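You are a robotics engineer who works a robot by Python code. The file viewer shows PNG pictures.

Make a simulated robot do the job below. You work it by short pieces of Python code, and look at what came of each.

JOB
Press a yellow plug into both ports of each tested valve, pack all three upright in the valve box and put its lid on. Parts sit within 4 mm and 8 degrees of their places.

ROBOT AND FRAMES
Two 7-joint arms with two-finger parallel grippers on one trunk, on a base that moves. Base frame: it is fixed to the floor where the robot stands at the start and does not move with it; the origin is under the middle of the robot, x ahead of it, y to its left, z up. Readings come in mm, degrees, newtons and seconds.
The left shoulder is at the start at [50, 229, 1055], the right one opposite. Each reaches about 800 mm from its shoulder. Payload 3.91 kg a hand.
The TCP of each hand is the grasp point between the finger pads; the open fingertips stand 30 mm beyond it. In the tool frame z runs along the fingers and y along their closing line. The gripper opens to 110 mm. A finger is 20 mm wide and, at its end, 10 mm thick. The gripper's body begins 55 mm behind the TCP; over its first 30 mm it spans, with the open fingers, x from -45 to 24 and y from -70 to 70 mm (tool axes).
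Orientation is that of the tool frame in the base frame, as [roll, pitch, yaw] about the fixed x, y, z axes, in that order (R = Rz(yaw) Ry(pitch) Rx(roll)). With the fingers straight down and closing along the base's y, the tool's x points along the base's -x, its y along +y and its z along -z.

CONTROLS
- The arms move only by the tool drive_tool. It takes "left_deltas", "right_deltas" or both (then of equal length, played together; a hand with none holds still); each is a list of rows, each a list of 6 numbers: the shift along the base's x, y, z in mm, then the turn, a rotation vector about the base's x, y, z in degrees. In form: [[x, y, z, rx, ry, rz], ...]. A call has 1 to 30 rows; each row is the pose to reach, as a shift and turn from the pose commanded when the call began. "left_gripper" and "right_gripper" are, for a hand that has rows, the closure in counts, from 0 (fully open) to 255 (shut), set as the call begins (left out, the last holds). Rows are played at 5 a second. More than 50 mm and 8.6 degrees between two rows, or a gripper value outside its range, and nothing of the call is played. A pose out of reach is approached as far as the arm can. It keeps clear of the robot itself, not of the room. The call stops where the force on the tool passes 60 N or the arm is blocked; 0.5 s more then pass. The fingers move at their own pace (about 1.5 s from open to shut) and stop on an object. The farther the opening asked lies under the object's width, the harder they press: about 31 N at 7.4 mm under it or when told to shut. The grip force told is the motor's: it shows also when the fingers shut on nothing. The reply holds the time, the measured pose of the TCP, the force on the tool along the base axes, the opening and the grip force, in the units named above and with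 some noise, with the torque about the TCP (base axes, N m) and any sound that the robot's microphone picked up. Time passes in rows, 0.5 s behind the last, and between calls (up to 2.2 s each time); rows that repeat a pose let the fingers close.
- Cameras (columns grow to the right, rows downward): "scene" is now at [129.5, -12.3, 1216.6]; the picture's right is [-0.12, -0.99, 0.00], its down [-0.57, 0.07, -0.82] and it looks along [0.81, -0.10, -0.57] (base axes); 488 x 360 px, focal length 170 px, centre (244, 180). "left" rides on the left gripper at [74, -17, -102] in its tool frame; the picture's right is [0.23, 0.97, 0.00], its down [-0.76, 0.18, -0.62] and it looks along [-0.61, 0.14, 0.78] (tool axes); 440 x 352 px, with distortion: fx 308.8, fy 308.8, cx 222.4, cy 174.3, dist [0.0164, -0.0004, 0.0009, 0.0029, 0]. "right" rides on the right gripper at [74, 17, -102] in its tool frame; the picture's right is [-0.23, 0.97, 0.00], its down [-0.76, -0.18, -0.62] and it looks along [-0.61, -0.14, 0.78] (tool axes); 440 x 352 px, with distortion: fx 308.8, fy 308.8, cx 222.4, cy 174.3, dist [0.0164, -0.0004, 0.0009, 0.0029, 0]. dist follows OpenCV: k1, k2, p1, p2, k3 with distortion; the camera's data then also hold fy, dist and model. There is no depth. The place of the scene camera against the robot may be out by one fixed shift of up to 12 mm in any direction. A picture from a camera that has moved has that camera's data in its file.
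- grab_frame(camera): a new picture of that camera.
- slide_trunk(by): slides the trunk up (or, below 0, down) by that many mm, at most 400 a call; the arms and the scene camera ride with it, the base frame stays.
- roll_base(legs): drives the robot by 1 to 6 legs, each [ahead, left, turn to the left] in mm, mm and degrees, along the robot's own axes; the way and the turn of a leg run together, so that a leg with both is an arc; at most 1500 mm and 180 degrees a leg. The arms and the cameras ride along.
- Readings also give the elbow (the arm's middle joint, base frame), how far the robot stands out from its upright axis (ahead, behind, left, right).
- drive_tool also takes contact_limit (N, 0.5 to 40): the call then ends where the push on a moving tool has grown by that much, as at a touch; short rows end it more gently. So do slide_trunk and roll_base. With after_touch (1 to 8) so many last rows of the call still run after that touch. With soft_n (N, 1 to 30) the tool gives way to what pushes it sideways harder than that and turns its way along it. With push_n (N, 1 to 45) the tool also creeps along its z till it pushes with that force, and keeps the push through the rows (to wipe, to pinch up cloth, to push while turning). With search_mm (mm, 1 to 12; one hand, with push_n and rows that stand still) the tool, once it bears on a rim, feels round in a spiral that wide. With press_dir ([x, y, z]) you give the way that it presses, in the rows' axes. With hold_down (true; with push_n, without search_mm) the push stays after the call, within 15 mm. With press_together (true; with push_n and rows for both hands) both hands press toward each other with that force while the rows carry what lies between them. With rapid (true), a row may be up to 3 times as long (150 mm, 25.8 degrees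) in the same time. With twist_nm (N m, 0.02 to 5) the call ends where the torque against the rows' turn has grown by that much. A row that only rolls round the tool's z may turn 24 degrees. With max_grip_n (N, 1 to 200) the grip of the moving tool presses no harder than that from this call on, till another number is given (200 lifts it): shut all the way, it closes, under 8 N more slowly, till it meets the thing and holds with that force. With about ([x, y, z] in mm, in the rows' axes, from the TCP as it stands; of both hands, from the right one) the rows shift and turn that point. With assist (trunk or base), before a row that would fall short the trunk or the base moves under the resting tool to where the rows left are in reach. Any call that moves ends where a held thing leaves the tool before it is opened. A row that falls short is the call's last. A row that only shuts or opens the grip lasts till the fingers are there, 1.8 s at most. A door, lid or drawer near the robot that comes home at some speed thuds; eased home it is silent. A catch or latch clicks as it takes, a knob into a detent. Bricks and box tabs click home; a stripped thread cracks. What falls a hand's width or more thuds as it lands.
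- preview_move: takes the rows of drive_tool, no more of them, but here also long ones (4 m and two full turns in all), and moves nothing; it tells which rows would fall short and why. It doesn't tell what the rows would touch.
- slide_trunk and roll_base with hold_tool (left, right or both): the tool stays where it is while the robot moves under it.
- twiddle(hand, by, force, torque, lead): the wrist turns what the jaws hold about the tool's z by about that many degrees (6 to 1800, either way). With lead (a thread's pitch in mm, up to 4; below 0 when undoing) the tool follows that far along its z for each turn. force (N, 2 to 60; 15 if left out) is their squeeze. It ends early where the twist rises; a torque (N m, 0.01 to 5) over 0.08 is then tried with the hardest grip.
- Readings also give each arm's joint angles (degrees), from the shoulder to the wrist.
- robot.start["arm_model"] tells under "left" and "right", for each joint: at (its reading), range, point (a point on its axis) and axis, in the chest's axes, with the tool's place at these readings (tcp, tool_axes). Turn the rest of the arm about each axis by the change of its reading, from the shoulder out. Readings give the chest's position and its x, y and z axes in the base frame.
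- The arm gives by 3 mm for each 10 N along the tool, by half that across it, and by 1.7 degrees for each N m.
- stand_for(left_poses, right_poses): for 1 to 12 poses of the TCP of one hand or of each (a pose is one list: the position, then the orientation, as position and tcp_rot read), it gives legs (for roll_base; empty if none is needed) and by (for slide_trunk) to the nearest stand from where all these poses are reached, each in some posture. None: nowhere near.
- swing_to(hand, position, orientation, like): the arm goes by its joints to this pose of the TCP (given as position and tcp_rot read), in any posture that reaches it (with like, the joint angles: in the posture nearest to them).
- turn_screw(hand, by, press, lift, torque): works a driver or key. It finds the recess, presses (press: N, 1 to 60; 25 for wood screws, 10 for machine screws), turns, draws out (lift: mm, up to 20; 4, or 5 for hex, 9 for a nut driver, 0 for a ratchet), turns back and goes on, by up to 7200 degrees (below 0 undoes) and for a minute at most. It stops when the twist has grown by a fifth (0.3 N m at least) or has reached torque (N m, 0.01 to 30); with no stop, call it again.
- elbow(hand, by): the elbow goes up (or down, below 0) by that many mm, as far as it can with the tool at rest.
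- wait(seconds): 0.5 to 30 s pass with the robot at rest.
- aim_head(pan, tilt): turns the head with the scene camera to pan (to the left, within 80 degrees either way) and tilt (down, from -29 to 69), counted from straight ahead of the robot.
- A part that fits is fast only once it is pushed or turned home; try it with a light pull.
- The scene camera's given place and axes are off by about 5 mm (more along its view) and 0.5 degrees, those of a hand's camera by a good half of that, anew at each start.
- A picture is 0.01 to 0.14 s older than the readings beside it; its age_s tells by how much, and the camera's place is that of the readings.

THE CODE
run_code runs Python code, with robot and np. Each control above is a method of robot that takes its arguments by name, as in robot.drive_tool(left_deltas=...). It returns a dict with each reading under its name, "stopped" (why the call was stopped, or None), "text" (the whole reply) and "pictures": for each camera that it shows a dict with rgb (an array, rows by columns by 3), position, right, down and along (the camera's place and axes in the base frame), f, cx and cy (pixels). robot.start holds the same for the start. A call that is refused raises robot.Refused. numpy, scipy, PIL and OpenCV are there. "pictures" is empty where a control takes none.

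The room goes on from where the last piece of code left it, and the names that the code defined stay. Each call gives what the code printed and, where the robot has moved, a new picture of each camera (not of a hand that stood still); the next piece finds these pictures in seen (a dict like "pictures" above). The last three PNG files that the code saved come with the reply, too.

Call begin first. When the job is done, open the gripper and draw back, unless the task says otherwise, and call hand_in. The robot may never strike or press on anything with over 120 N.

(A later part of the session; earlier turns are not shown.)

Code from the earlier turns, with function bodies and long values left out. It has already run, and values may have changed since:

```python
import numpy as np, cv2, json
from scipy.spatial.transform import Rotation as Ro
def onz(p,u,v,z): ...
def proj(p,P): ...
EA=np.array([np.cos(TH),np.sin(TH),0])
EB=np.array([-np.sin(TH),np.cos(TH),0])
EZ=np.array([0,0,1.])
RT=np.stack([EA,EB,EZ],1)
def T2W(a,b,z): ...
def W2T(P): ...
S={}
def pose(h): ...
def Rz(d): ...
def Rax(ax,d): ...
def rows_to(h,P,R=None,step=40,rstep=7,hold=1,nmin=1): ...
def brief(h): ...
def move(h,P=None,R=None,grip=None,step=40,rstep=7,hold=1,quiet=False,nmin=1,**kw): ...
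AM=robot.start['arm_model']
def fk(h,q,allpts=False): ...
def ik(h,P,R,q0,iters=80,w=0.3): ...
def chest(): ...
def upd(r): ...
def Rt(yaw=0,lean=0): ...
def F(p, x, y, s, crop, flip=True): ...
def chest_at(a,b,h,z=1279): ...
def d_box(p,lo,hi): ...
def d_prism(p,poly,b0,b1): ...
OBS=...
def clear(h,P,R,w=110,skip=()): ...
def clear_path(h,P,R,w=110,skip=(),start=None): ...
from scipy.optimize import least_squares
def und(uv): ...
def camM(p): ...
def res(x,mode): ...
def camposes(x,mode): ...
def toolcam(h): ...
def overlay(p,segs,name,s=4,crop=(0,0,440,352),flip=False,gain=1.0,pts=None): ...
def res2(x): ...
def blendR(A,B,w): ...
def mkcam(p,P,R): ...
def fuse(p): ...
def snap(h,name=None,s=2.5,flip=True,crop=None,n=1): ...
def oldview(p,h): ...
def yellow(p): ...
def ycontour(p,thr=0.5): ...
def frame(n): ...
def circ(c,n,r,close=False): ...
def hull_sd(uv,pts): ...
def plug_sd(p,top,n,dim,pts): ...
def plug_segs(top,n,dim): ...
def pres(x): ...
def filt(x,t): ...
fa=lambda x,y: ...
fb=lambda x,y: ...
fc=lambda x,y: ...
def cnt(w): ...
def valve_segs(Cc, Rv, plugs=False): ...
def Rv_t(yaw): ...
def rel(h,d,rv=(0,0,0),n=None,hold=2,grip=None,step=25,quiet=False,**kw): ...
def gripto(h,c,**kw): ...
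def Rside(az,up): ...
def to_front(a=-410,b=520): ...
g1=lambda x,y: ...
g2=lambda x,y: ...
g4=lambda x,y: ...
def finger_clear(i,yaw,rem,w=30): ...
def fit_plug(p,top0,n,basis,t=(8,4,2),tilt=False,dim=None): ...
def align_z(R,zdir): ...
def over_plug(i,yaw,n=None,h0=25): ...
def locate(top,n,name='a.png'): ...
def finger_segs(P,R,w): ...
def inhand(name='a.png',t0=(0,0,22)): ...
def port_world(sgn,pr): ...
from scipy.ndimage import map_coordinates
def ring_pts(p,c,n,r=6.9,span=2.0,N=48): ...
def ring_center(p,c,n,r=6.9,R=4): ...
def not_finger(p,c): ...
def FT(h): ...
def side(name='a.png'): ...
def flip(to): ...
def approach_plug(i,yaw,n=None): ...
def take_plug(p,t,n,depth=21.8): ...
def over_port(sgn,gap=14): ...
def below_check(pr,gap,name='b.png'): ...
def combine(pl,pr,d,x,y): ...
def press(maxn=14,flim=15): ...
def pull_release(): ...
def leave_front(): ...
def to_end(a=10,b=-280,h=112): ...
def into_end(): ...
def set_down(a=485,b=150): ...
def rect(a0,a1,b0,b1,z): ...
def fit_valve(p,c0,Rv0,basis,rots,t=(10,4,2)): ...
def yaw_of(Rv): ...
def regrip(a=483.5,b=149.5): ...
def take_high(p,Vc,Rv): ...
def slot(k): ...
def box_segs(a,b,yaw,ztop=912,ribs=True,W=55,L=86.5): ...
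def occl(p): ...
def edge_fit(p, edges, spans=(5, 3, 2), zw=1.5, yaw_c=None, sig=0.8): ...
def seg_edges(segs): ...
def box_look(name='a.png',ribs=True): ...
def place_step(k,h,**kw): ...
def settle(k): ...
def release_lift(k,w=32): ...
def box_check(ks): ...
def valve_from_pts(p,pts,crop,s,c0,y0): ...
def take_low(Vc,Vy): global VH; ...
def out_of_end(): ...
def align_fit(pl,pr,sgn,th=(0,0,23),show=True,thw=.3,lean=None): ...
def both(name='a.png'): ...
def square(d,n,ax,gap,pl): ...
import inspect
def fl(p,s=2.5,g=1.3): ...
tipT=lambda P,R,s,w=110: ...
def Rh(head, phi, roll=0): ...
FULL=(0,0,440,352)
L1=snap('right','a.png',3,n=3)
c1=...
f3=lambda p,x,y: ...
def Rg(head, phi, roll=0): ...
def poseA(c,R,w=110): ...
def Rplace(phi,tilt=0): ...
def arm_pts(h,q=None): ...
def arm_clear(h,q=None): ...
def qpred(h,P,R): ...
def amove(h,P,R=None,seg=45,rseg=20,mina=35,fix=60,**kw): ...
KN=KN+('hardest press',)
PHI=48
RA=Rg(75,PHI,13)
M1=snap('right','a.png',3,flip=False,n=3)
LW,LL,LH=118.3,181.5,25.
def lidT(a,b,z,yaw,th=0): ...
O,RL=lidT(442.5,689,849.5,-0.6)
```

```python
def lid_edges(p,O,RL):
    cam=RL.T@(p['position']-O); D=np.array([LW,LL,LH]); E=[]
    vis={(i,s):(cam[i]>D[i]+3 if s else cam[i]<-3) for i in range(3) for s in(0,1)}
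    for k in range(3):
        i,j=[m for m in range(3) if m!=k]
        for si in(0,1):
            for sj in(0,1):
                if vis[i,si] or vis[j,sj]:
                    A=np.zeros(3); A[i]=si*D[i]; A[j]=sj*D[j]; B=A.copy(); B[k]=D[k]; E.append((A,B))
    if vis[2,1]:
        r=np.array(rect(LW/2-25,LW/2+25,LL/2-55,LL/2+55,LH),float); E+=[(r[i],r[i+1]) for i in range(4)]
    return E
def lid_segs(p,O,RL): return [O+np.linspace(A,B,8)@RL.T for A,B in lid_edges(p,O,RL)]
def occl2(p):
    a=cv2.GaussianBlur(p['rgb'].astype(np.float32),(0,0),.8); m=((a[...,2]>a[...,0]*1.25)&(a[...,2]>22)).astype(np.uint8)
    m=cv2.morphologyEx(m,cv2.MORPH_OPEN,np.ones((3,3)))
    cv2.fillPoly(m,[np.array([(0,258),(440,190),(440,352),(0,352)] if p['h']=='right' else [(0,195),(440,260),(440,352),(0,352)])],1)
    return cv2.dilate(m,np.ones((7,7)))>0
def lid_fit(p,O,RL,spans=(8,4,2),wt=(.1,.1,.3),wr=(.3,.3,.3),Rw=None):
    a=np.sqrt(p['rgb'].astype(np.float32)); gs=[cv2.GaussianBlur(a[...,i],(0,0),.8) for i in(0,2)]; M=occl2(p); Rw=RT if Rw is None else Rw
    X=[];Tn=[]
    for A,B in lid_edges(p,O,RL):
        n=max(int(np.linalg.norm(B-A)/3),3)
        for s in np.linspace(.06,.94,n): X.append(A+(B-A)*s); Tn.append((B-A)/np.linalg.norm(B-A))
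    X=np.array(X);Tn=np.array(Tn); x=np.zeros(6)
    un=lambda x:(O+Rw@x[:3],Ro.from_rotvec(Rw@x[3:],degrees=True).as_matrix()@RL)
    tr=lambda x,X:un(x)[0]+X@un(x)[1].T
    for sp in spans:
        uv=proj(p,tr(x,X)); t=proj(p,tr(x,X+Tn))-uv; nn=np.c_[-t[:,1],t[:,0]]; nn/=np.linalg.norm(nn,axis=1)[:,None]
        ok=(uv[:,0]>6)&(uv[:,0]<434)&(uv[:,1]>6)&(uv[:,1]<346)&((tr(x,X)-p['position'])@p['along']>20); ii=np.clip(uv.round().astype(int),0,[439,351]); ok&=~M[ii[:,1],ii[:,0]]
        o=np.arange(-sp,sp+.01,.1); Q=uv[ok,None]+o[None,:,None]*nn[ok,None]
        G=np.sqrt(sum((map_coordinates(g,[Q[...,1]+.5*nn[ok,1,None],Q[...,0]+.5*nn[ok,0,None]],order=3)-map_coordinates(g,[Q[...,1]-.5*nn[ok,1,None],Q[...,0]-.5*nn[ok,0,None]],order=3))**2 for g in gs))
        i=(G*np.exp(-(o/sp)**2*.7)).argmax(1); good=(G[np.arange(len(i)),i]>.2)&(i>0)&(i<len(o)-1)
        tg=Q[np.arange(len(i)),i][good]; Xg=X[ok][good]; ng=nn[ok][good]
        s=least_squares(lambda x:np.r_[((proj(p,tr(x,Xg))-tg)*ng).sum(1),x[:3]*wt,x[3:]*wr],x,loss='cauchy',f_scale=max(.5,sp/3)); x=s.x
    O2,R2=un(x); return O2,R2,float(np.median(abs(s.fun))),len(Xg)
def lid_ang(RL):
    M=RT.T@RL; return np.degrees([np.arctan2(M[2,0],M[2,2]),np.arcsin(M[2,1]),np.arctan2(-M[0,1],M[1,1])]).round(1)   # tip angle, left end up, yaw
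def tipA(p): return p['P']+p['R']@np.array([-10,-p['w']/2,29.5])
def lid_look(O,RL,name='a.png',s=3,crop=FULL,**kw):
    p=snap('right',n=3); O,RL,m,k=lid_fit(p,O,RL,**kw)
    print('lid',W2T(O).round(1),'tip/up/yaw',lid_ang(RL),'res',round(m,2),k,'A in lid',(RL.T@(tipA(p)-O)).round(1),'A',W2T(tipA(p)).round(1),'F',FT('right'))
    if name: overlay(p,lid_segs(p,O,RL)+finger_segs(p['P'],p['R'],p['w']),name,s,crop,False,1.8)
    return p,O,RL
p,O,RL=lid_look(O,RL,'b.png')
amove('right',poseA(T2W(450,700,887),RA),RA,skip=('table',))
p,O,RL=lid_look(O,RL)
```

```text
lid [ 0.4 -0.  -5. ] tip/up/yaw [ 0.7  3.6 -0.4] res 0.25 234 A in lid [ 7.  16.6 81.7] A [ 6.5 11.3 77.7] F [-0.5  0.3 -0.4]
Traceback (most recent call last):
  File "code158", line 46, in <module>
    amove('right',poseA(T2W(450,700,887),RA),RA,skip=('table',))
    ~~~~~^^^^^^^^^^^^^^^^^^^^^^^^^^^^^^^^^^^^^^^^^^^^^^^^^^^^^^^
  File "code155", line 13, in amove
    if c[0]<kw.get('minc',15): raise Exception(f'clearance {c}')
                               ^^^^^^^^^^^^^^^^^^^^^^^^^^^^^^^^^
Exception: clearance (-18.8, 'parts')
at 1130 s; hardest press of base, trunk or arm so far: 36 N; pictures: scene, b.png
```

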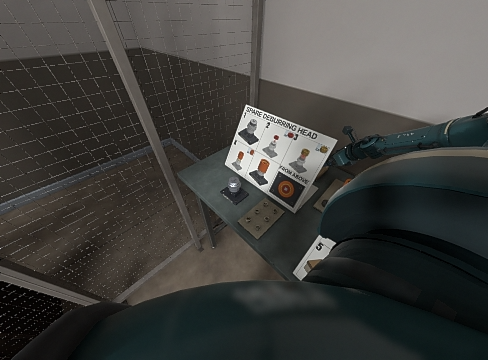

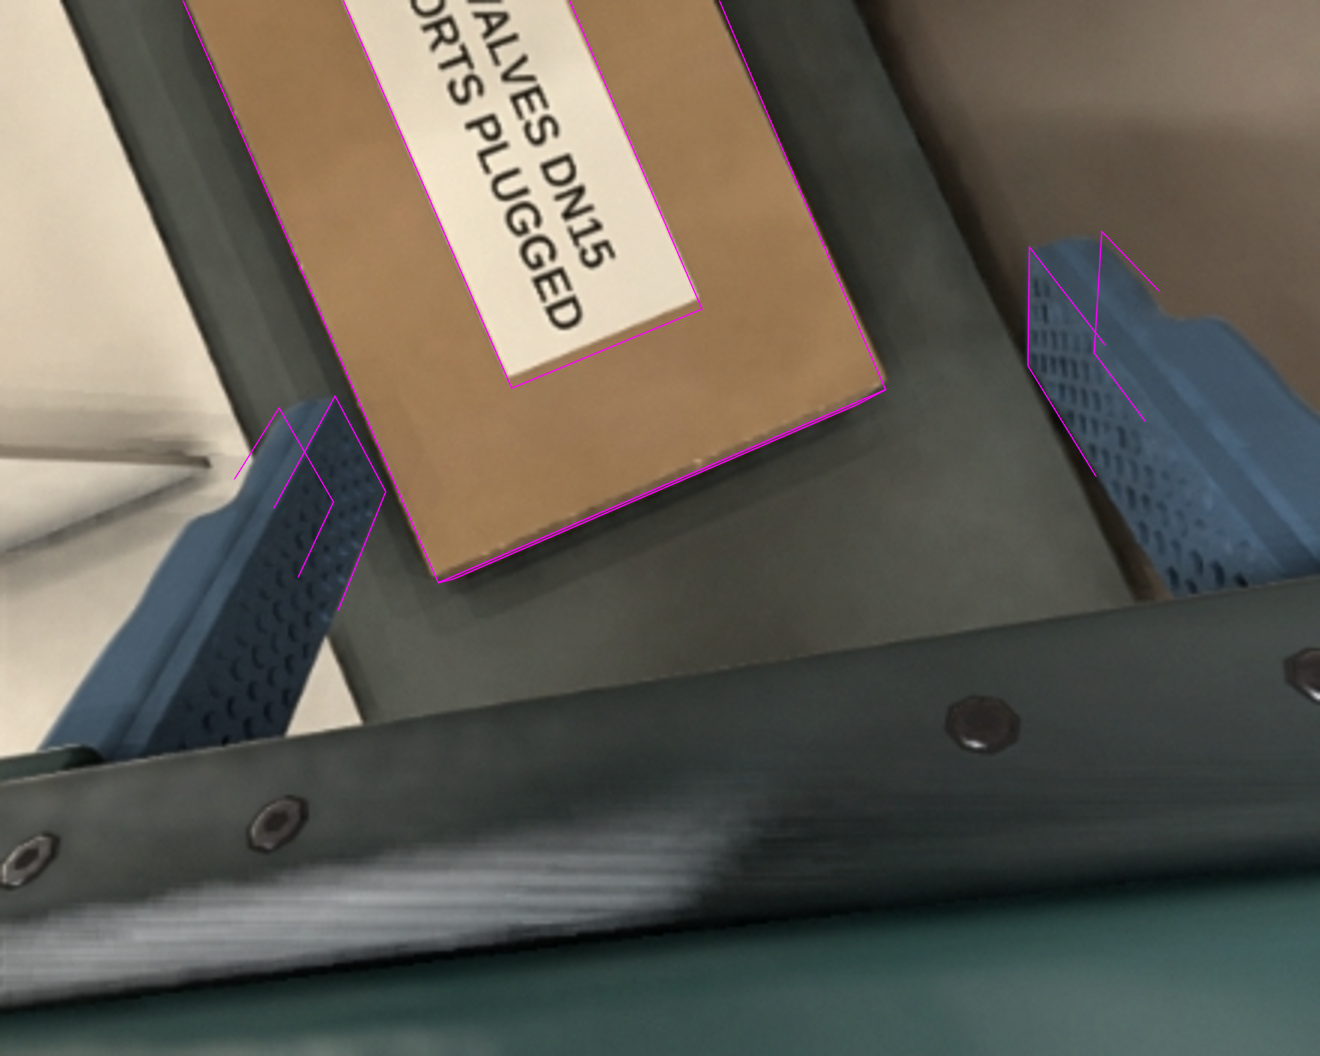

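```python
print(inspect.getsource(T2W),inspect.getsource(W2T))
O=c1[0][0]-27*EA-119*EB-852*EZ; print(O)
print(W2T([1097.9,360.8,967.6]),'should be 491.4 676.1 967.6'); print(W2T([555.2,505.6,1145.7]),'should be -48.6 521.7')
import types
used=set()
def names(co):
    s=set(co.co_names)
    for k in co.co_consts:
        if isinstance(k,types.CodeType): s|=names(k)
    return s
for k,v in list(globals().items()):
    if isinstance(v,types.FunctionType) and v.__globals__ is globals(): used|=names(v.__code__)
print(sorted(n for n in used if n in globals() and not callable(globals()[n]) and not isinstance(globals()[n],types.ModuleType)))
```

```text
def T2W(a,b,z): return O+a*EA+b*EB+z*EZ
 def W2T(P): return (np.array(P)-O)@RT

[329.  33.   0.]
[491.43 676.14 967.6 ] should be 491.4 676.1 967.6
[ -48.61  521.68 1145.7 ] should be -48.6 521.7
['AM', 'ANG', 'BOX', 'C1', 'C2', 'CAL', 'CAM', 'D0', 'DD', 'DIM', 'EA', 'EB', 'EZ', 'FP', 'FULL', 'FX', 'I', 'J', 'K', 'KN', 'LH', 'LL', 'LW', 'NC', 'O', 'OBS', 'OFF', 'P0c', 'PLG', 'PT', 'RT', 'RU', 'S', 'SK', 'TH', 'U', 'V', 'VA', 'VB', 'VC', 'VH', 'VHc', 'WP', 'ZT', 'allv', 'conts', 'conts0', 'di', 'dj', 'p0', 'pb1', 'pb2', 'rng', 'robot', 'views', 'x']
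at 1130 s; hardest press of base, trunk or arm so far: 36 N; pictures: none, as the robot has not moved
```

```python
src=inspect.getsource(lid_edges).replace('LL/2-55,LL/2+55','LL/2-54,LL/2+54'); exec(src)
OL,RL=lidT(442.5,689,849.5,-0.6)
FLAT=dict(wt=(.1,.1,1.5),wr=(8,8,.3))
p,OL,RL=lid_look(OL,RL,'b.png',**FLAT)
amove('right',poseA(T2W(450,700,887),RA),RA,skip=('table',))
p,OL,RL=lid_look(OL,RL,**FLAT)
```

```text
lid [442.7 688.6 848.4] tip/up/yaw [-0.   1.1 -0.3] res 0.11 250 A in lid [ 6.2 13.3 78.5] A [449.  700.3 927.2] F [ 0.2 -0.6 -0.4]
right T [493.  675.9 926.3] W [1099.1  359.8  926.3] rpy [162.7, -40.8, 55.0] F [0.1, -1.0, -0.1] w 109.8 g 0.1 elbT [ 281.  417. 1282.]
   clear (34.1, 'card2') arm (53.9, 'card2') min 53.9 [-14.1, 95.9, -39.8, 73.7, 37.6, 7.9, -126.0]
lid [443.7 689.1 843.9] tip/up/yaw [ 0.   5.2 -0.4] res 0.2 184 A in lid [ 7.8 15.6 41.8] A [451.6 700.9 886.9] F [-0.1  0.2 -1.2]
at 1134 s; hardest press of base, trunk or arm so far: 36 N; pictures: scene, right, b.png, a.png
```

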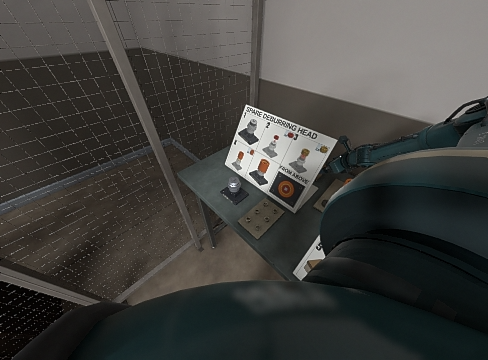

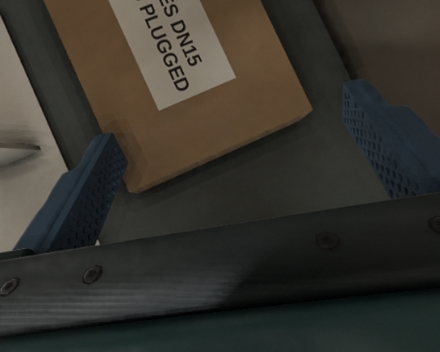

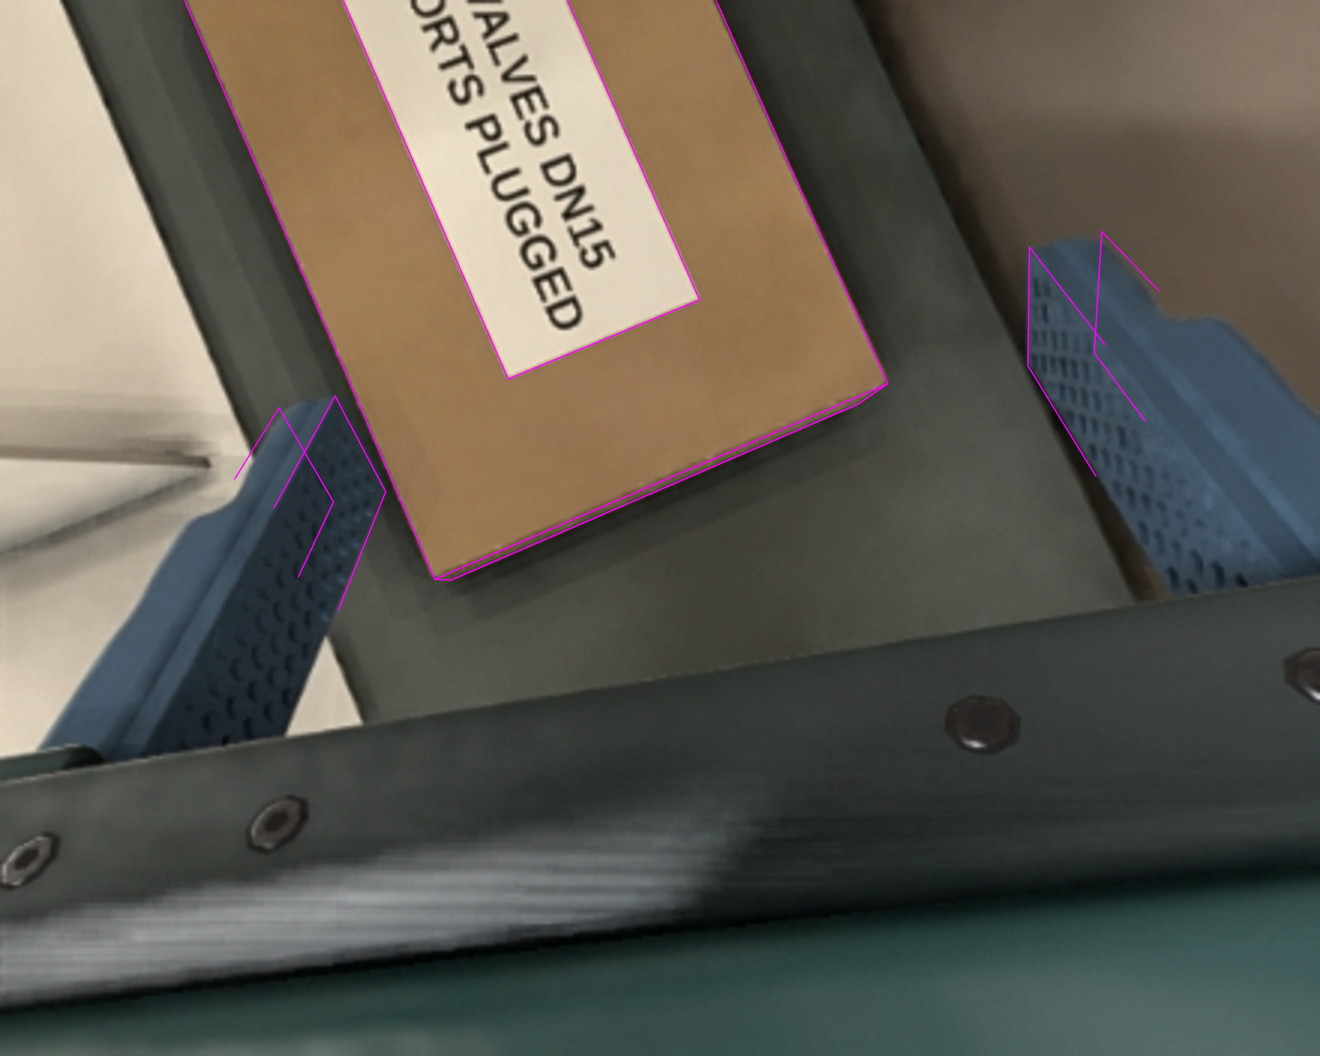

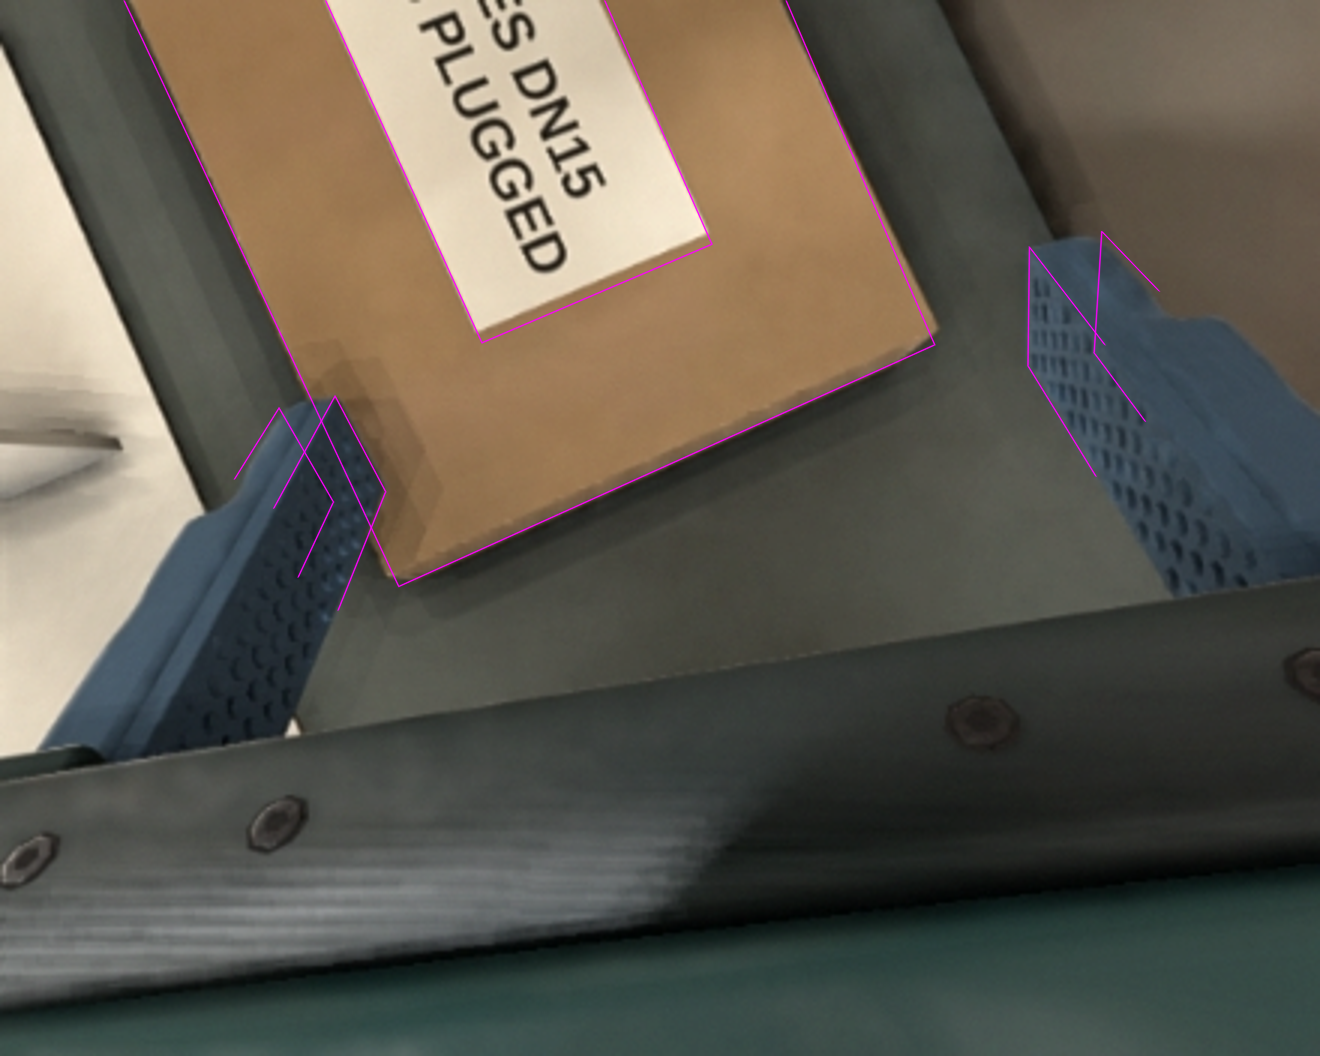

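```python
src=inspect.getsource(lid_fit).replace("s=least_squares(lambda x:np.r_[((proj(p,tr(x,Xg))-tg)*ng).sum(1),x[:3]*wt,x[3:]*wr],x,loss='cauchy',f_scale=max(.5,sp/3)); x=s.x","sc=max(.5,sp/3); rob=lambda e:np.sign(e)*sc*np.sqrt(np.log1p((e/sc)**2)); s=least_squares(lambda x:np.r_[rob(((proj(p,tr(x,Xg))-tg)*ng).sum(1)),x[:3]*wt,x[3:]*wr],x); x=s.x"); exec(src)
FLAT=dict(wt=(.1,.1,2),wr=(20,20,.3))
OL,RL=lidT(442.5,689,849.5,-0.4); OL,RL,m,k=lid_fit(p,OL,RL,**FLAT); print(W2T(OL),lid_ang(RL),m,k,RL.T@(tipA(p)-OL))
def family(h,P,R,ch,q0,n=14,st=6):
    c,Rc=ch; Pl=Rc.T@(P-c); Rl=Rc.T@R; q=ik(h,Pl,Rl,q0,60,0)[0]; out=[]
    for sg in(1,-1):
        qq=q.copy(); last=None
        for i in range(n):
            p_,Rr,pts,axs=fk(h,qq,True); Jm=np.r_[np.cross(axs,p_-pts).T/200,axs.T]; nv=np.linalg.svd(Jm)[2][-1]
            if last is None: nv*=sg*np.sign(nv[0])
            elif nv@last<0: nv=-nv
            last=nv; qq,ep,er=ik(h,Pl,Rl,qq+nv*st*2,15,0)
            if ep>1: break
            out.append((W2T(c+Rc@fk(h,qq,True)[2][3]),qq.copy()))
    return sorted(out,key=lambda o:o[0][2])
def arm_clear_at(h,q,ch):
    c,Rc=ch; P,R,pts,_=fk(h,q,True); w=W2T(c+Rc@pts[5]); e=W2T(c+Rc@pts[3]); s=W2T(c+Rc@pts[1])
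    p=np.array([s+(e-s)*t for t in np.linspace(.15,1,12)]+[e+(w-e)*t for t in np.linspace(0,1,12)]); d={k:f(p).min()-64 for k,f in OBS.items()}; k=min(d,key=d.get); return round(float(d[k])),k
Pm=poseA(T2W(435,700,868),RA)
for nm,ch in [('now',chest()),('b520',chest_at(-262,520,80)),('b560h70',chest_at(-262,560,70))]:
    print(nm)
    for e,q in family('right',Pm,RA,ch,[35,88,-80,65,-25,20,-70],8)[::2]: print('  ',e.round(0),q.round(0),arm_clear_at('right',q,ch))
```

```text
[443.62 688.55 849.09] [-0.   0.  -0.4] 0.0630966163846136 201 [ 7.9  12.36 37.82]
now
   [ 275.  388. 1249.] [ 101.   94. -145.   75.  -31.    4.  -68.] (52, 'card2')
   [ 276.  392. 1252.] [  91.   93. -137.   75.  -17.    4.  -81.] (52, 'card2')
   [ 277.  394. 1255.] [  80.   93. -127.   75.   -3.    4.  -94.] (52, 'card2')
   [ 277.  397. 1257.] [  67.   93. -115.   75.    9.    4. -105.] (52, 'card2')
   [ 278.  400. 1260.] [  45.   92.  -94.   75.   23.    4. -118.] (52, 'card2')
   [ 278.  403. 1262.] [  29.   92.  -80.   75.   31.    4. -125.] (52, 'card2')
   [ 279.  405. 1265.] [  14.   93.  -65.   75.   39.    5. -133.] (52, 'card2')
   [ 279.  409. 1267.] [  -2.   93.  -51.   75.   48.    5. -140.] (52, 'card2')
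b520
   [ 258.  411. 1255.] [  97.  105. -142.   78.   -5.    8. -103.] (52, 'card2')
   [ 262.  418. 1262.] [  91.  103. -140.   78.   13.    8. -118.] (52, 'card2')
   [ 265.  426. 1270.] [  84.  102. -136.   78.   30.    9. -132.] (51, 'card2')
   [ 269.  437. 1278.] [  74.  100. -129.   78.   46.   11. -145.] (50, 'card2')
   [ 273.  453. 1289.] [  51.   98. -111.   78.   62.   14. -156.] (49, 'card2')
   [ 275.  463. 1294.] [  33.   97.  -97.   78.   68.   17. -160.] (48, 'card2')
   [ 277.  473. 1299.] [  15.   97.  -82.   78.   74.   19. -162.] (47, 'card2')
   [ 279.  485. 1303.] [  -3.   98.  -67.   78.   78.   21. -164.] (46, 'card2')
b560h70
   [ 261.  420. 1262.] [  96.   93. -144.   77.   14.    9. -118.] (52, 'card2')
   [ 262.  423. 1266.] [  80.   92. -130.   77.   22.    9. -125.] (52, 'card2')
   [ 263.  426. 1268.] [  63.   92. -114.   77.   27.    9. -129.] (51, 'card2')
   [ 264.  428. 1270.] [  46.   92.  -98.   77.   30.   10. -132.] (51, 'card2')
   [ 265.  431. 1272.] [  21.   92.  -73.   77.   35.   10. -136.] (51, 'card2')
   [ 266.  433. 1274.] [   3.   92.  -57.   77.   39.   11. -139.] (51, 'card2')
   [ 267.  437. 1277.] [ -13.   93.  -41.   77.   44.   11. -143.] (50, 'card2')
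   [ 269.  443. 1281.] [ -30.   94.  -27.   77.   51.   12. -149.] (50, 'card2')
at 1134 s; hardest press of base, trunk or arm so far: 36 N; pictures: none, as the robot has not moved
```

```python
def ik_elb(h,P,R,ch,ez,q0):
    c,Rc=ch; rg=np.array(AM[h]['range'])
    def f(q):
        p_,Rr,pts,_=fk(h,q,True)
        return np.r_[c+Rc@p_-P,Ro.from_matrix(R@(Rc@Rr).T).as_rotvec()*200,((c+Rc@pts[3])[2]-ez)*.2,(q[2]+80)*.02]
    s=least_squares(f,q0,bounds=(rg[:,0]+2,rg[:,1]-2)); return s.x,np.linalg.norm(s.fun[:6]),W2T(c+Rc@fk(h,s.x,True)[2][3])
print(chest()[0][2],chest_at(0,0,0)[0][2])
for base in [(-262,440,80),(-300,440,80),(-320,480,75),(-280,500,60),(-260,560,50),(-290,560,65),(-300,620,60),(-260,640,45)]:
    ch=chest_at(*base); print(base)
    for ez in (1200,1230):
        q,e,el=ik_elb('right',Pm,RA,ch,ez,[50,75,-80,55,-40,25,-60]); print('   ',q.round(0),round(e,1),el.round(0),arm_clear_at('right',q,ch))
```

```text
1266.9 1279.0
(-262, 440, 80)
    [  95.   91. -145.   74.   32.    4. -127.] 0.3 [ 279.  403. 1263.] (52, 'card2')
    [  95.   91. -145.   74.   32.    4. -127.] 0.2 [ 279.  403. 1263.] (52, 'card2')
(-300, 440, 80)
    [-25.  76.  -3.  61. -59.  18. -57.] 0.0 [ 227.  383. 1200.] (29, 'card1')
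    [-13.  83. -28.  61. -23.  13. -80.] 0.1 [ 238.  403. 1231.] (52, 'card2')
(-320, 480, 75)
    [ -2.  77. -28.  55. -44.  21. -71.] 0.0 [ 208.  406. 1201.] (19, 'card1')
    [ 34.  82. -78.  55.  -8.  18. -93.] 0.0 [ 218.  427. 1230.] (43, 'card1')
(-280, 500, 60)
    [ 50.  70. -80.  63. -67.  17. -47.] 0.0 [ 238.  372. 1200.] (32, 'card1')
    [  71.   69. -112.   63.  -34.   11.  -68.] 0.0 [ 248.  391. 1230.] (52, 'card2')
(-260, 560, 50)
    [ 58.  65. -88.  66. -69.  17. -48.] 0.0 [ 238.  373. 1200.] (32, 'card1')
    [  75.   63. -115.   66.  -39.   11.  -67.] 0.0 [ 248.  390. 1230.] (52, 'card2')
(-290, 560, 65)
    [ -3.  77. -26.  67. -57.  20. -64.] 0.0 [ 217.  395. 1200.] (23, 'card1')
    [ 28.  82. -68.  67. -27.  15. -83.] 0.0 [ 230.  411. 1230.] (50, 'card1')
(-300, 620, 60)
    [  8.  77. -37.  62. -45.  24. -78.] 0.0 [ 196.  423. 1200.] (13, 'card1')
    [ 43.  81. -84.  62. -16.  20. -96.] 0.0 [ 210.  439. 1230.] (39, 'card1')
(-260, 640, 45)
    [ 54.  67. -85.  66. -56.  20. -65.] 0.0 [ 214.  397. 1200.] (22, 'card1')
    [  73.   66. -114.   66.  -26.   15.  -84.] 0.0 [ 227.  414. 1230.] (48, 'card1')
at 1134 s; hardest press of base, trunk or arm so far: 36 N; pictures: none, as the robot has not moved
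```

```python
rel('right',1.0*EA-1.0*EB+[0,0,-7],quiet=True,hold=3); print(FT('right'),S['right_joint angles'])
p,OL,RL=lid_look(OL,RL,None,**FLAT)
for i in range(10):
    rel('right',[0,0,-1.3],quiet=True,hold=3); print(W2T(S['right_position']).round(1),FT('right'),S['right_joint angles'])
    if FT('right')[2]>8: break
p,OL,RL=lid_look(OL,RL,**FLAT)
```

```text
[-0.1  0.2  0.8] [-16.6, 94.5, -36.9, 72.5, 34.6, 8.0, -124.1]
lid [443.2 687.8 849.2] tip/up/yaw [-0.   0.  -0.2] res 0.1 194 A in lid [ 9.  11.6 31.2] A [452.3 699.4 880.4] F [ 0.3 -0.3 -0.4]
[494.2 675.1 919.1] [-0.4  0.   0.2] [-16.9, 94.3, -36.5, 72.2, 34.2, 8.2, -123.9]
[494.3 675.5 917.9] [ 0.4 -0.1  0.4] [-17.4, 94.1, -35.9, 72.0, 33.5, 8.1, -123.4]
[494.2 675.4 917.4] [0.6 1.1 2.3] [-17.8, 93.9, -35.4, 71.9, 32.9, 8.2, -122.9]
[494.3 675.4 917.1] [ 0.3 -0.2  3.2] [-18.3, 93.7, -34.8, 71.6, 32.2, 8.4, -122.2]
[494.3 675.4 916.8] [ 0.1 -1.1  5.5] [-18.8, 93.5, -34.2, 71.4, 31.6, 8.6, -121.5]
[493.9 675.3 916.6] [ 1.4 -0.1  7.9] [-18.2, 93.5, -34.9, 71.4, 32.4, 8.6, -122.3]
[494.4 674.5 915.5] [ 2.6 -0.9  9.3] [-18.1, 93.3, -34.9, 71.4, 32.4, 8.7, -122.3]
lid [443.1 687.7 849.1] tip/up/yaw [ 0.   0.  -0.3] res 0.11 186 A in lid [ 9.5 11.2 26.9] A [452.6 698.9 876. ] F [ 1.4 -1.   8.4]
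at 1143 s; hardest press of base, trunk or arm so far: 36 N; pictures: scene, right, a.png
```

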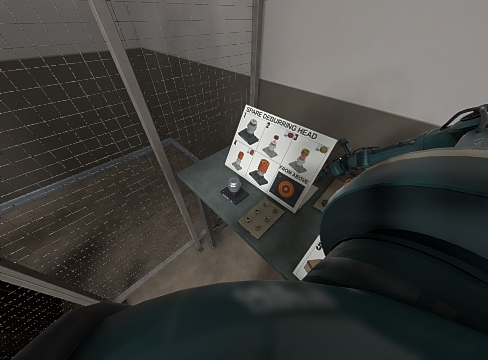

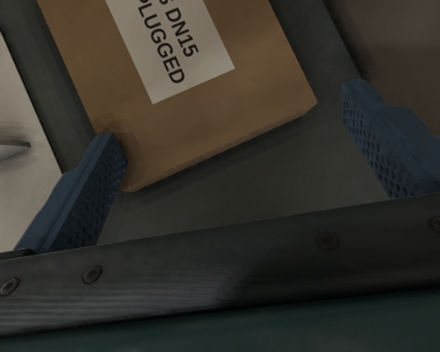

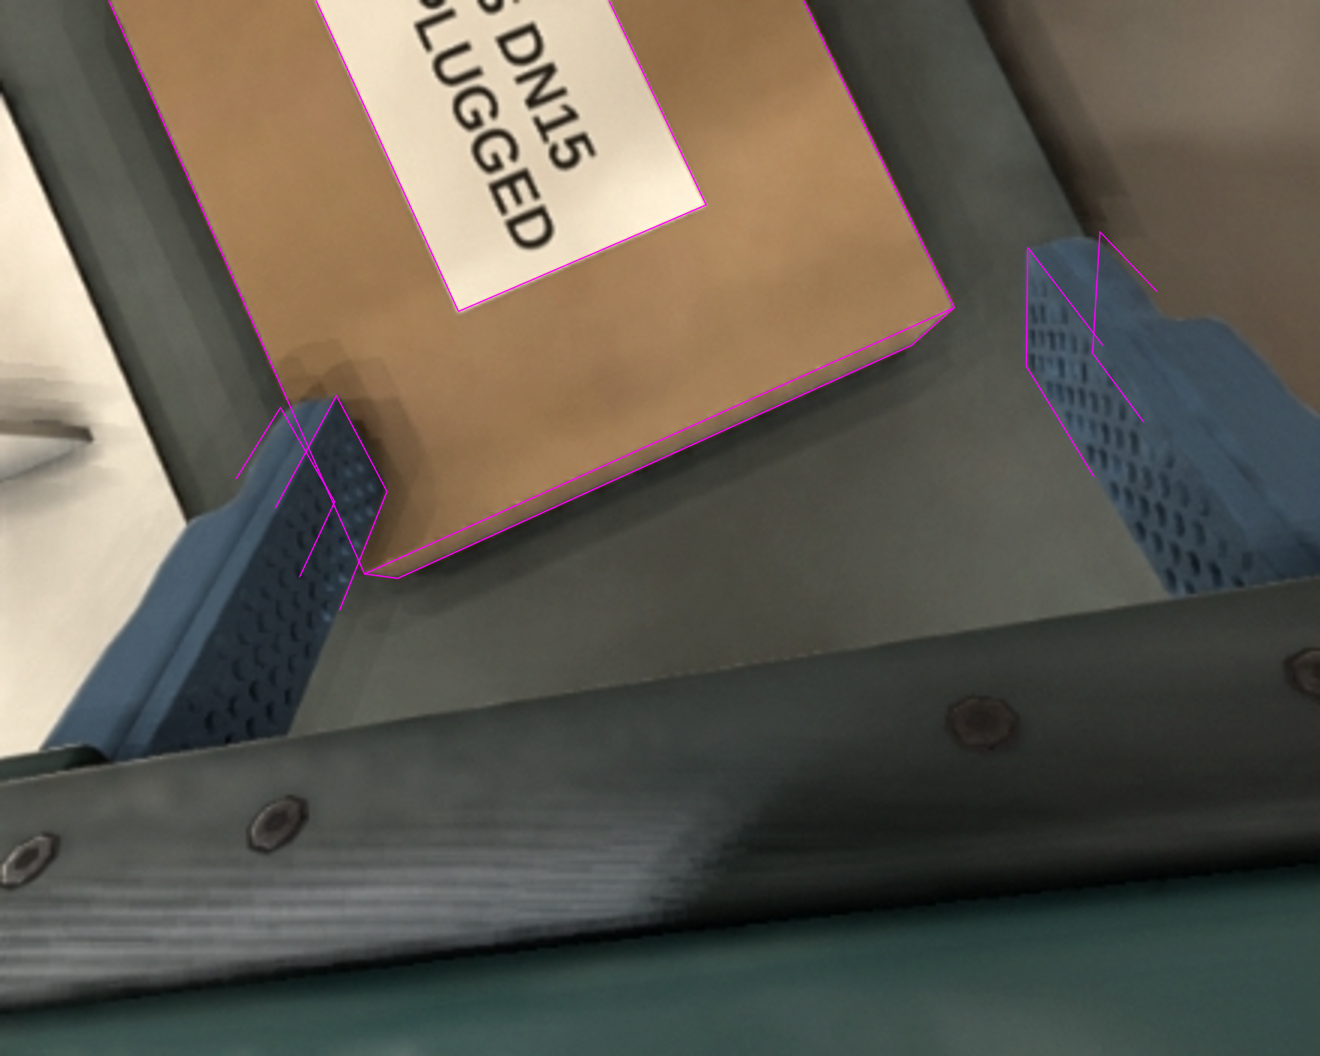

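```python
TIP=dict(wt=(.2,.2,1.5),wr=(10,.1,.3))
def track(OL,RL,ths=(0,4,8),name='a.png',**kw):
    p=snap('right',n=2); best=None
    for t in ths:
        O2,R2,m,k=lid_fit(p,OL,RL@Rax([0,1,0],-t),**{**TIP,**kw}); sc=k/(1+3*m)
        if best is None or sc>best[0]: best=(sc,O2,R2,m,k)
    _,O2,R2,m,k=best
    print('lid',W2T(O2).round(1),'tip/up/yaw',lid_ang(R2),'res',round(m,2),k,'A in lid',(R2.T@(tipA(p)-O2)).round(1),'A',W2T(tipA(p)).round(1),'F',FT('right'))
    if name: overlay(p,lid_segs(p,O2,R2)+finger_segs(p['P'],p['R'],p['w']),name,3,FULL,False,1.8)
    return p,O2,R2
for i in range(4):
    rel('right',-2*EA,quiet=True,hold=2); p,OL,RL=track(OL,RL)
```

```text
lid [443.  687.9 848.6] tip/up/yaw [ 0.9  0.  -0.4] res 0.08 187 A in lid [ 9.7 11.1 27.2] A [452.3 699.  876. ] F [ 1.7 -0.7  9.4]
lid [442.5 688.6 848.4] tip/up/yaw [ 5.   0.1 -0.4] res 0.08 174 A in lid [ 9.9 11.1 27.3] A [450.  699.6 876.5] F [ 1.3 -1.  10. ]
lid [440.9 688.3 848.5] tip/up/yaw [ 7.6  0.1 -0.4] res 0.08 169 A in lid [10.  11.1 27.4] A [447.3 699.4 877. ] F [ 2.3 -0.5  8.8]
lid [440.6 689.4 848.4] tip/up/yaw [10.1  0.  -0.6] res 0.07 163 A in lid [10.  11.1 27.1] A [445.9 700.5 876.9] F [ 2.2 -1.4 10.4]
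at 1147 s; hardest press of base, trunk or arm so far: 36 N; pictures: scene, right, a.png
```

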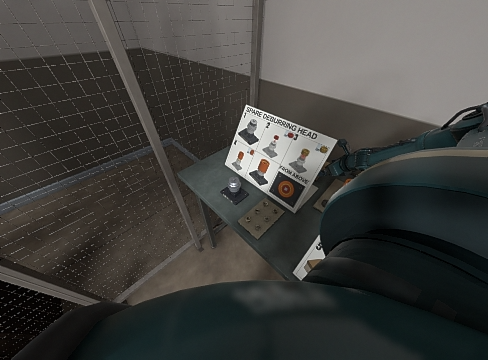

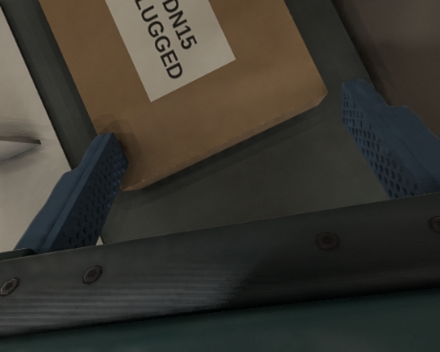

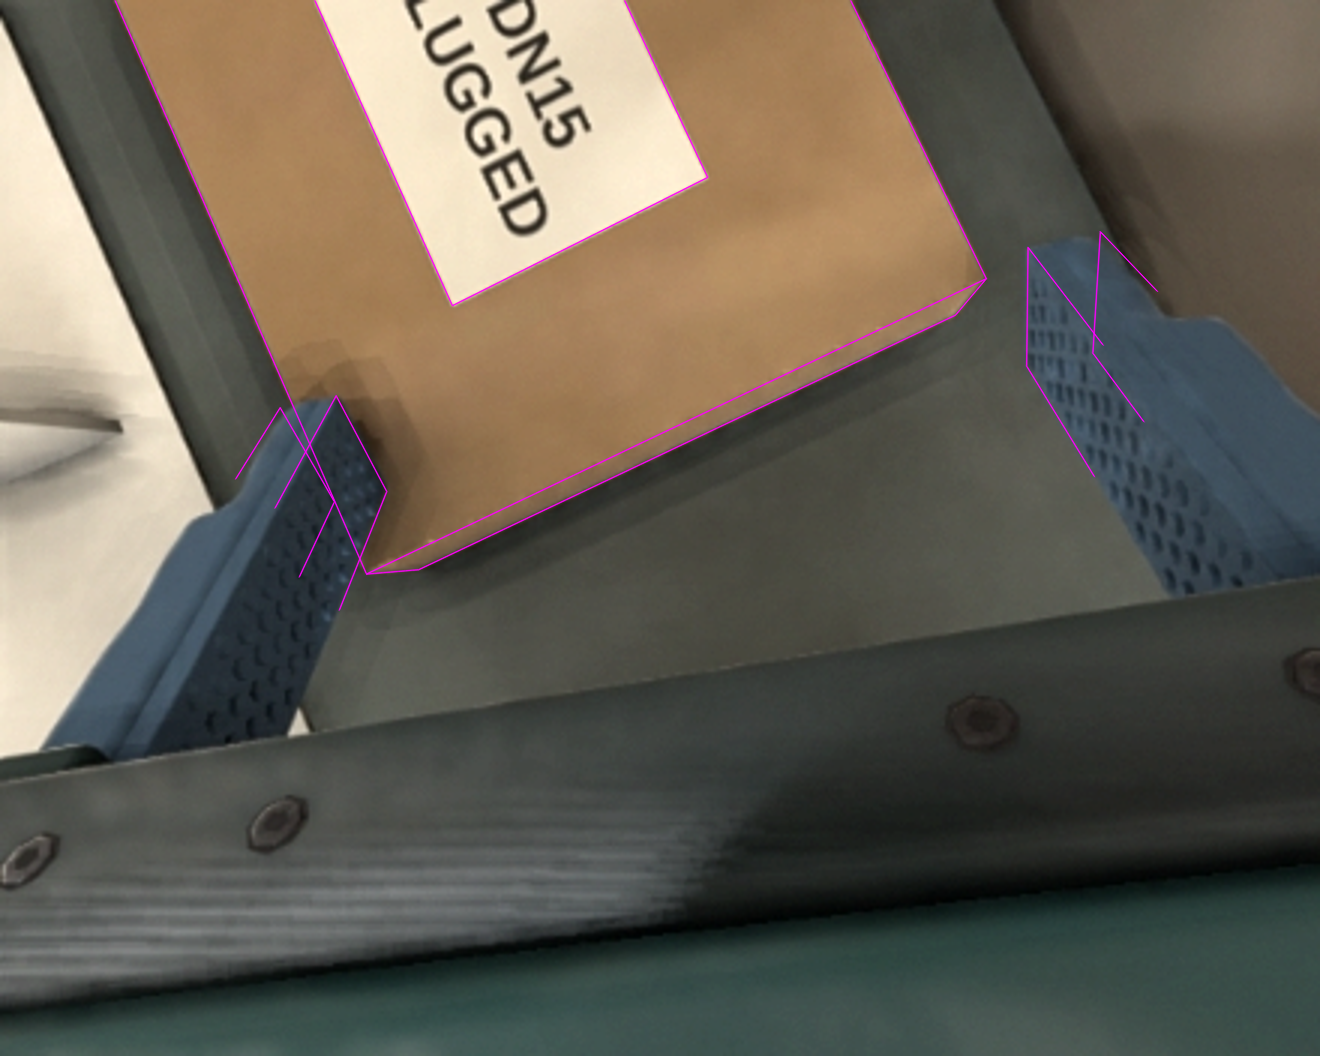

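```python
def arc_step(p,OL,RL,s=2.,Nt=7.,rad=None):
    r=(tipA(p)-OL)@RT; r[1]=0; r/=np.linalg.norm(r); t=np.array([-r[2],0,r[0]]); f=FT('right'); N=f@r
    dr=np.clip((N-Nt)/1.5*.6,-1.2,1.2) if rad is None else rad
    d=t*s+r*(dr-s*s/56); rel('right',RT@d,quiet=True,hold=2); print('   step',d.round(1),'N',round(N,1))
    return track(OL,RL)
for Nt in (9,8,7,6):
    p,OL,RL=arc_step(p,OL,RL,2,Nt)
```

```text
step [-1.9  0.   0.9] N 10.6
lid [440.9 689.7 848.4] tip/up/yaw [13.   0.  -0.8] res 0.08 163 A in lid [10.1 11.1 27.1] A [444.8 700.7 877. ] F [ 1.5 -0.9  9.7]
   step [-1.9  0.   0.9] N 9.8
lid [440.  688.7 848.7] tip/up/yaw [18.1 -0.  -0.8] res 0.1 172 A in lid [10.4 11.1 27.1] A [441.7 699.7 877.6] F [ 1.4 -0.3 10.7]
   step [-1.9  0.   1.2] N 10.8
lid [439.4 688.7 848.3] tip/up/yaw [21.9 -0.1 -1. ] res 0.11 162 A in lid [10.6 11.  27. ] A [439.3 699.8 877.3] F [0.3 1.2 7. ]
   step [-2.   0.   0.3] N 7.0
lid [439.6 688.1 848.1] tip/up/yaw [24.8 -0.2 -1. ] res 0.1 163 A in lid [10.6 11.1 27.1] A [438.  699.3 877.2] F [0.4 0.6 6. ]
at 1152 s; hardest press of base, trunk or arm so far: 36 N; pictures: scene, right, a.png
```

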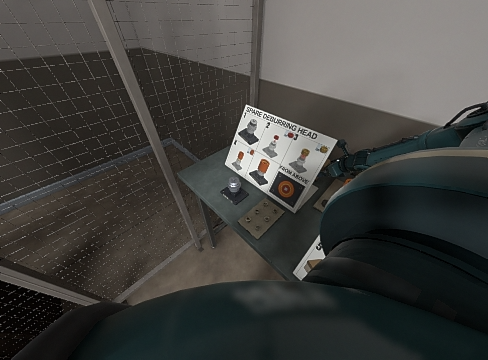

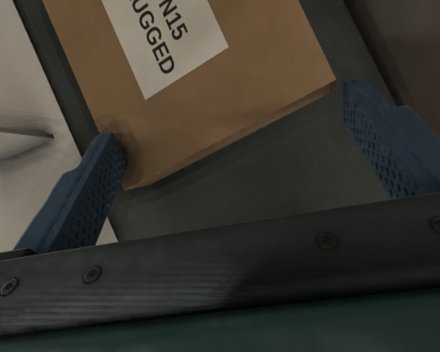

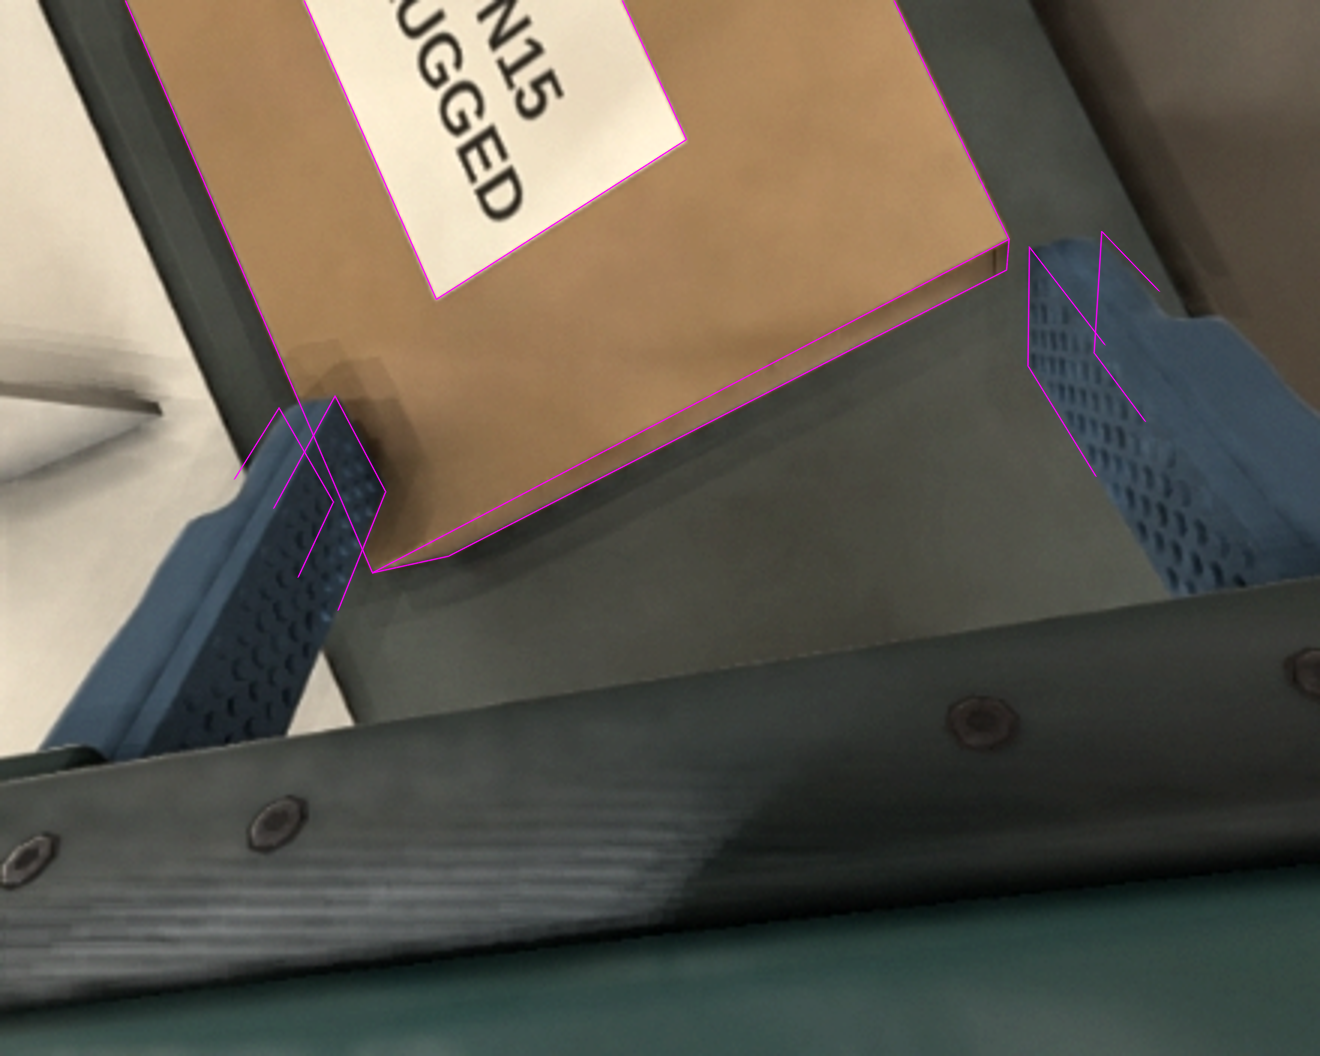

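```python
for i in range(8):
    th=lid_ang(RL)[0]
    if th>46: break
    p,OL,RL=arc_step(p,OL,RL,2,np.interp(th,[25,35,45],[5,4.3,3.6]))
    if lid_ang(RL)[0]<th-3: break
```

```text
step [-2.   0.   0.2] N 6.0
lid [438.9 688.2 848.3] tip/up/yaw [31.4 -0.2 -0.9] res 0.15 175 A in lid [11.1 10.9 27.2] A [434.4 699.4 877.3] F [0.3 0.4 6. ]
   step [-2.   0.   0.1] N 5.9
lid [439.  688.8 847.2] tip/up/yaw [34.2 -0.3 -1.2] res 0.14 168 A in lid [11.3  9.8 28.1] A [432.9 698.8 876.8] F [-1.   1.1  3.4]
   step [-1.9  0.  -0.8] N 3.5
lid [439.  688.  848.2] tip/up/yaw [41.4 -0.2 -0.8] res 0.13 163 A in lid [10.2 10.3 27. ] A [428.9 698.6 875.1] F [-1.1 -0.2  3.9]
   step [-1.9  0.  -0.7] N 4.0
lid [432.  685.9 848. ] tip/up/yaw [34.7 -0.3 -0.1] res 0.21 84 A in lid [12.4 12.6 23.1] A [429.  698.7 874. ] F [-0.2 -0.1  0.3]
at 1158 s; hardest press of base, trunk or arm so far: 36 N; pictures: scene, right, a.png
```

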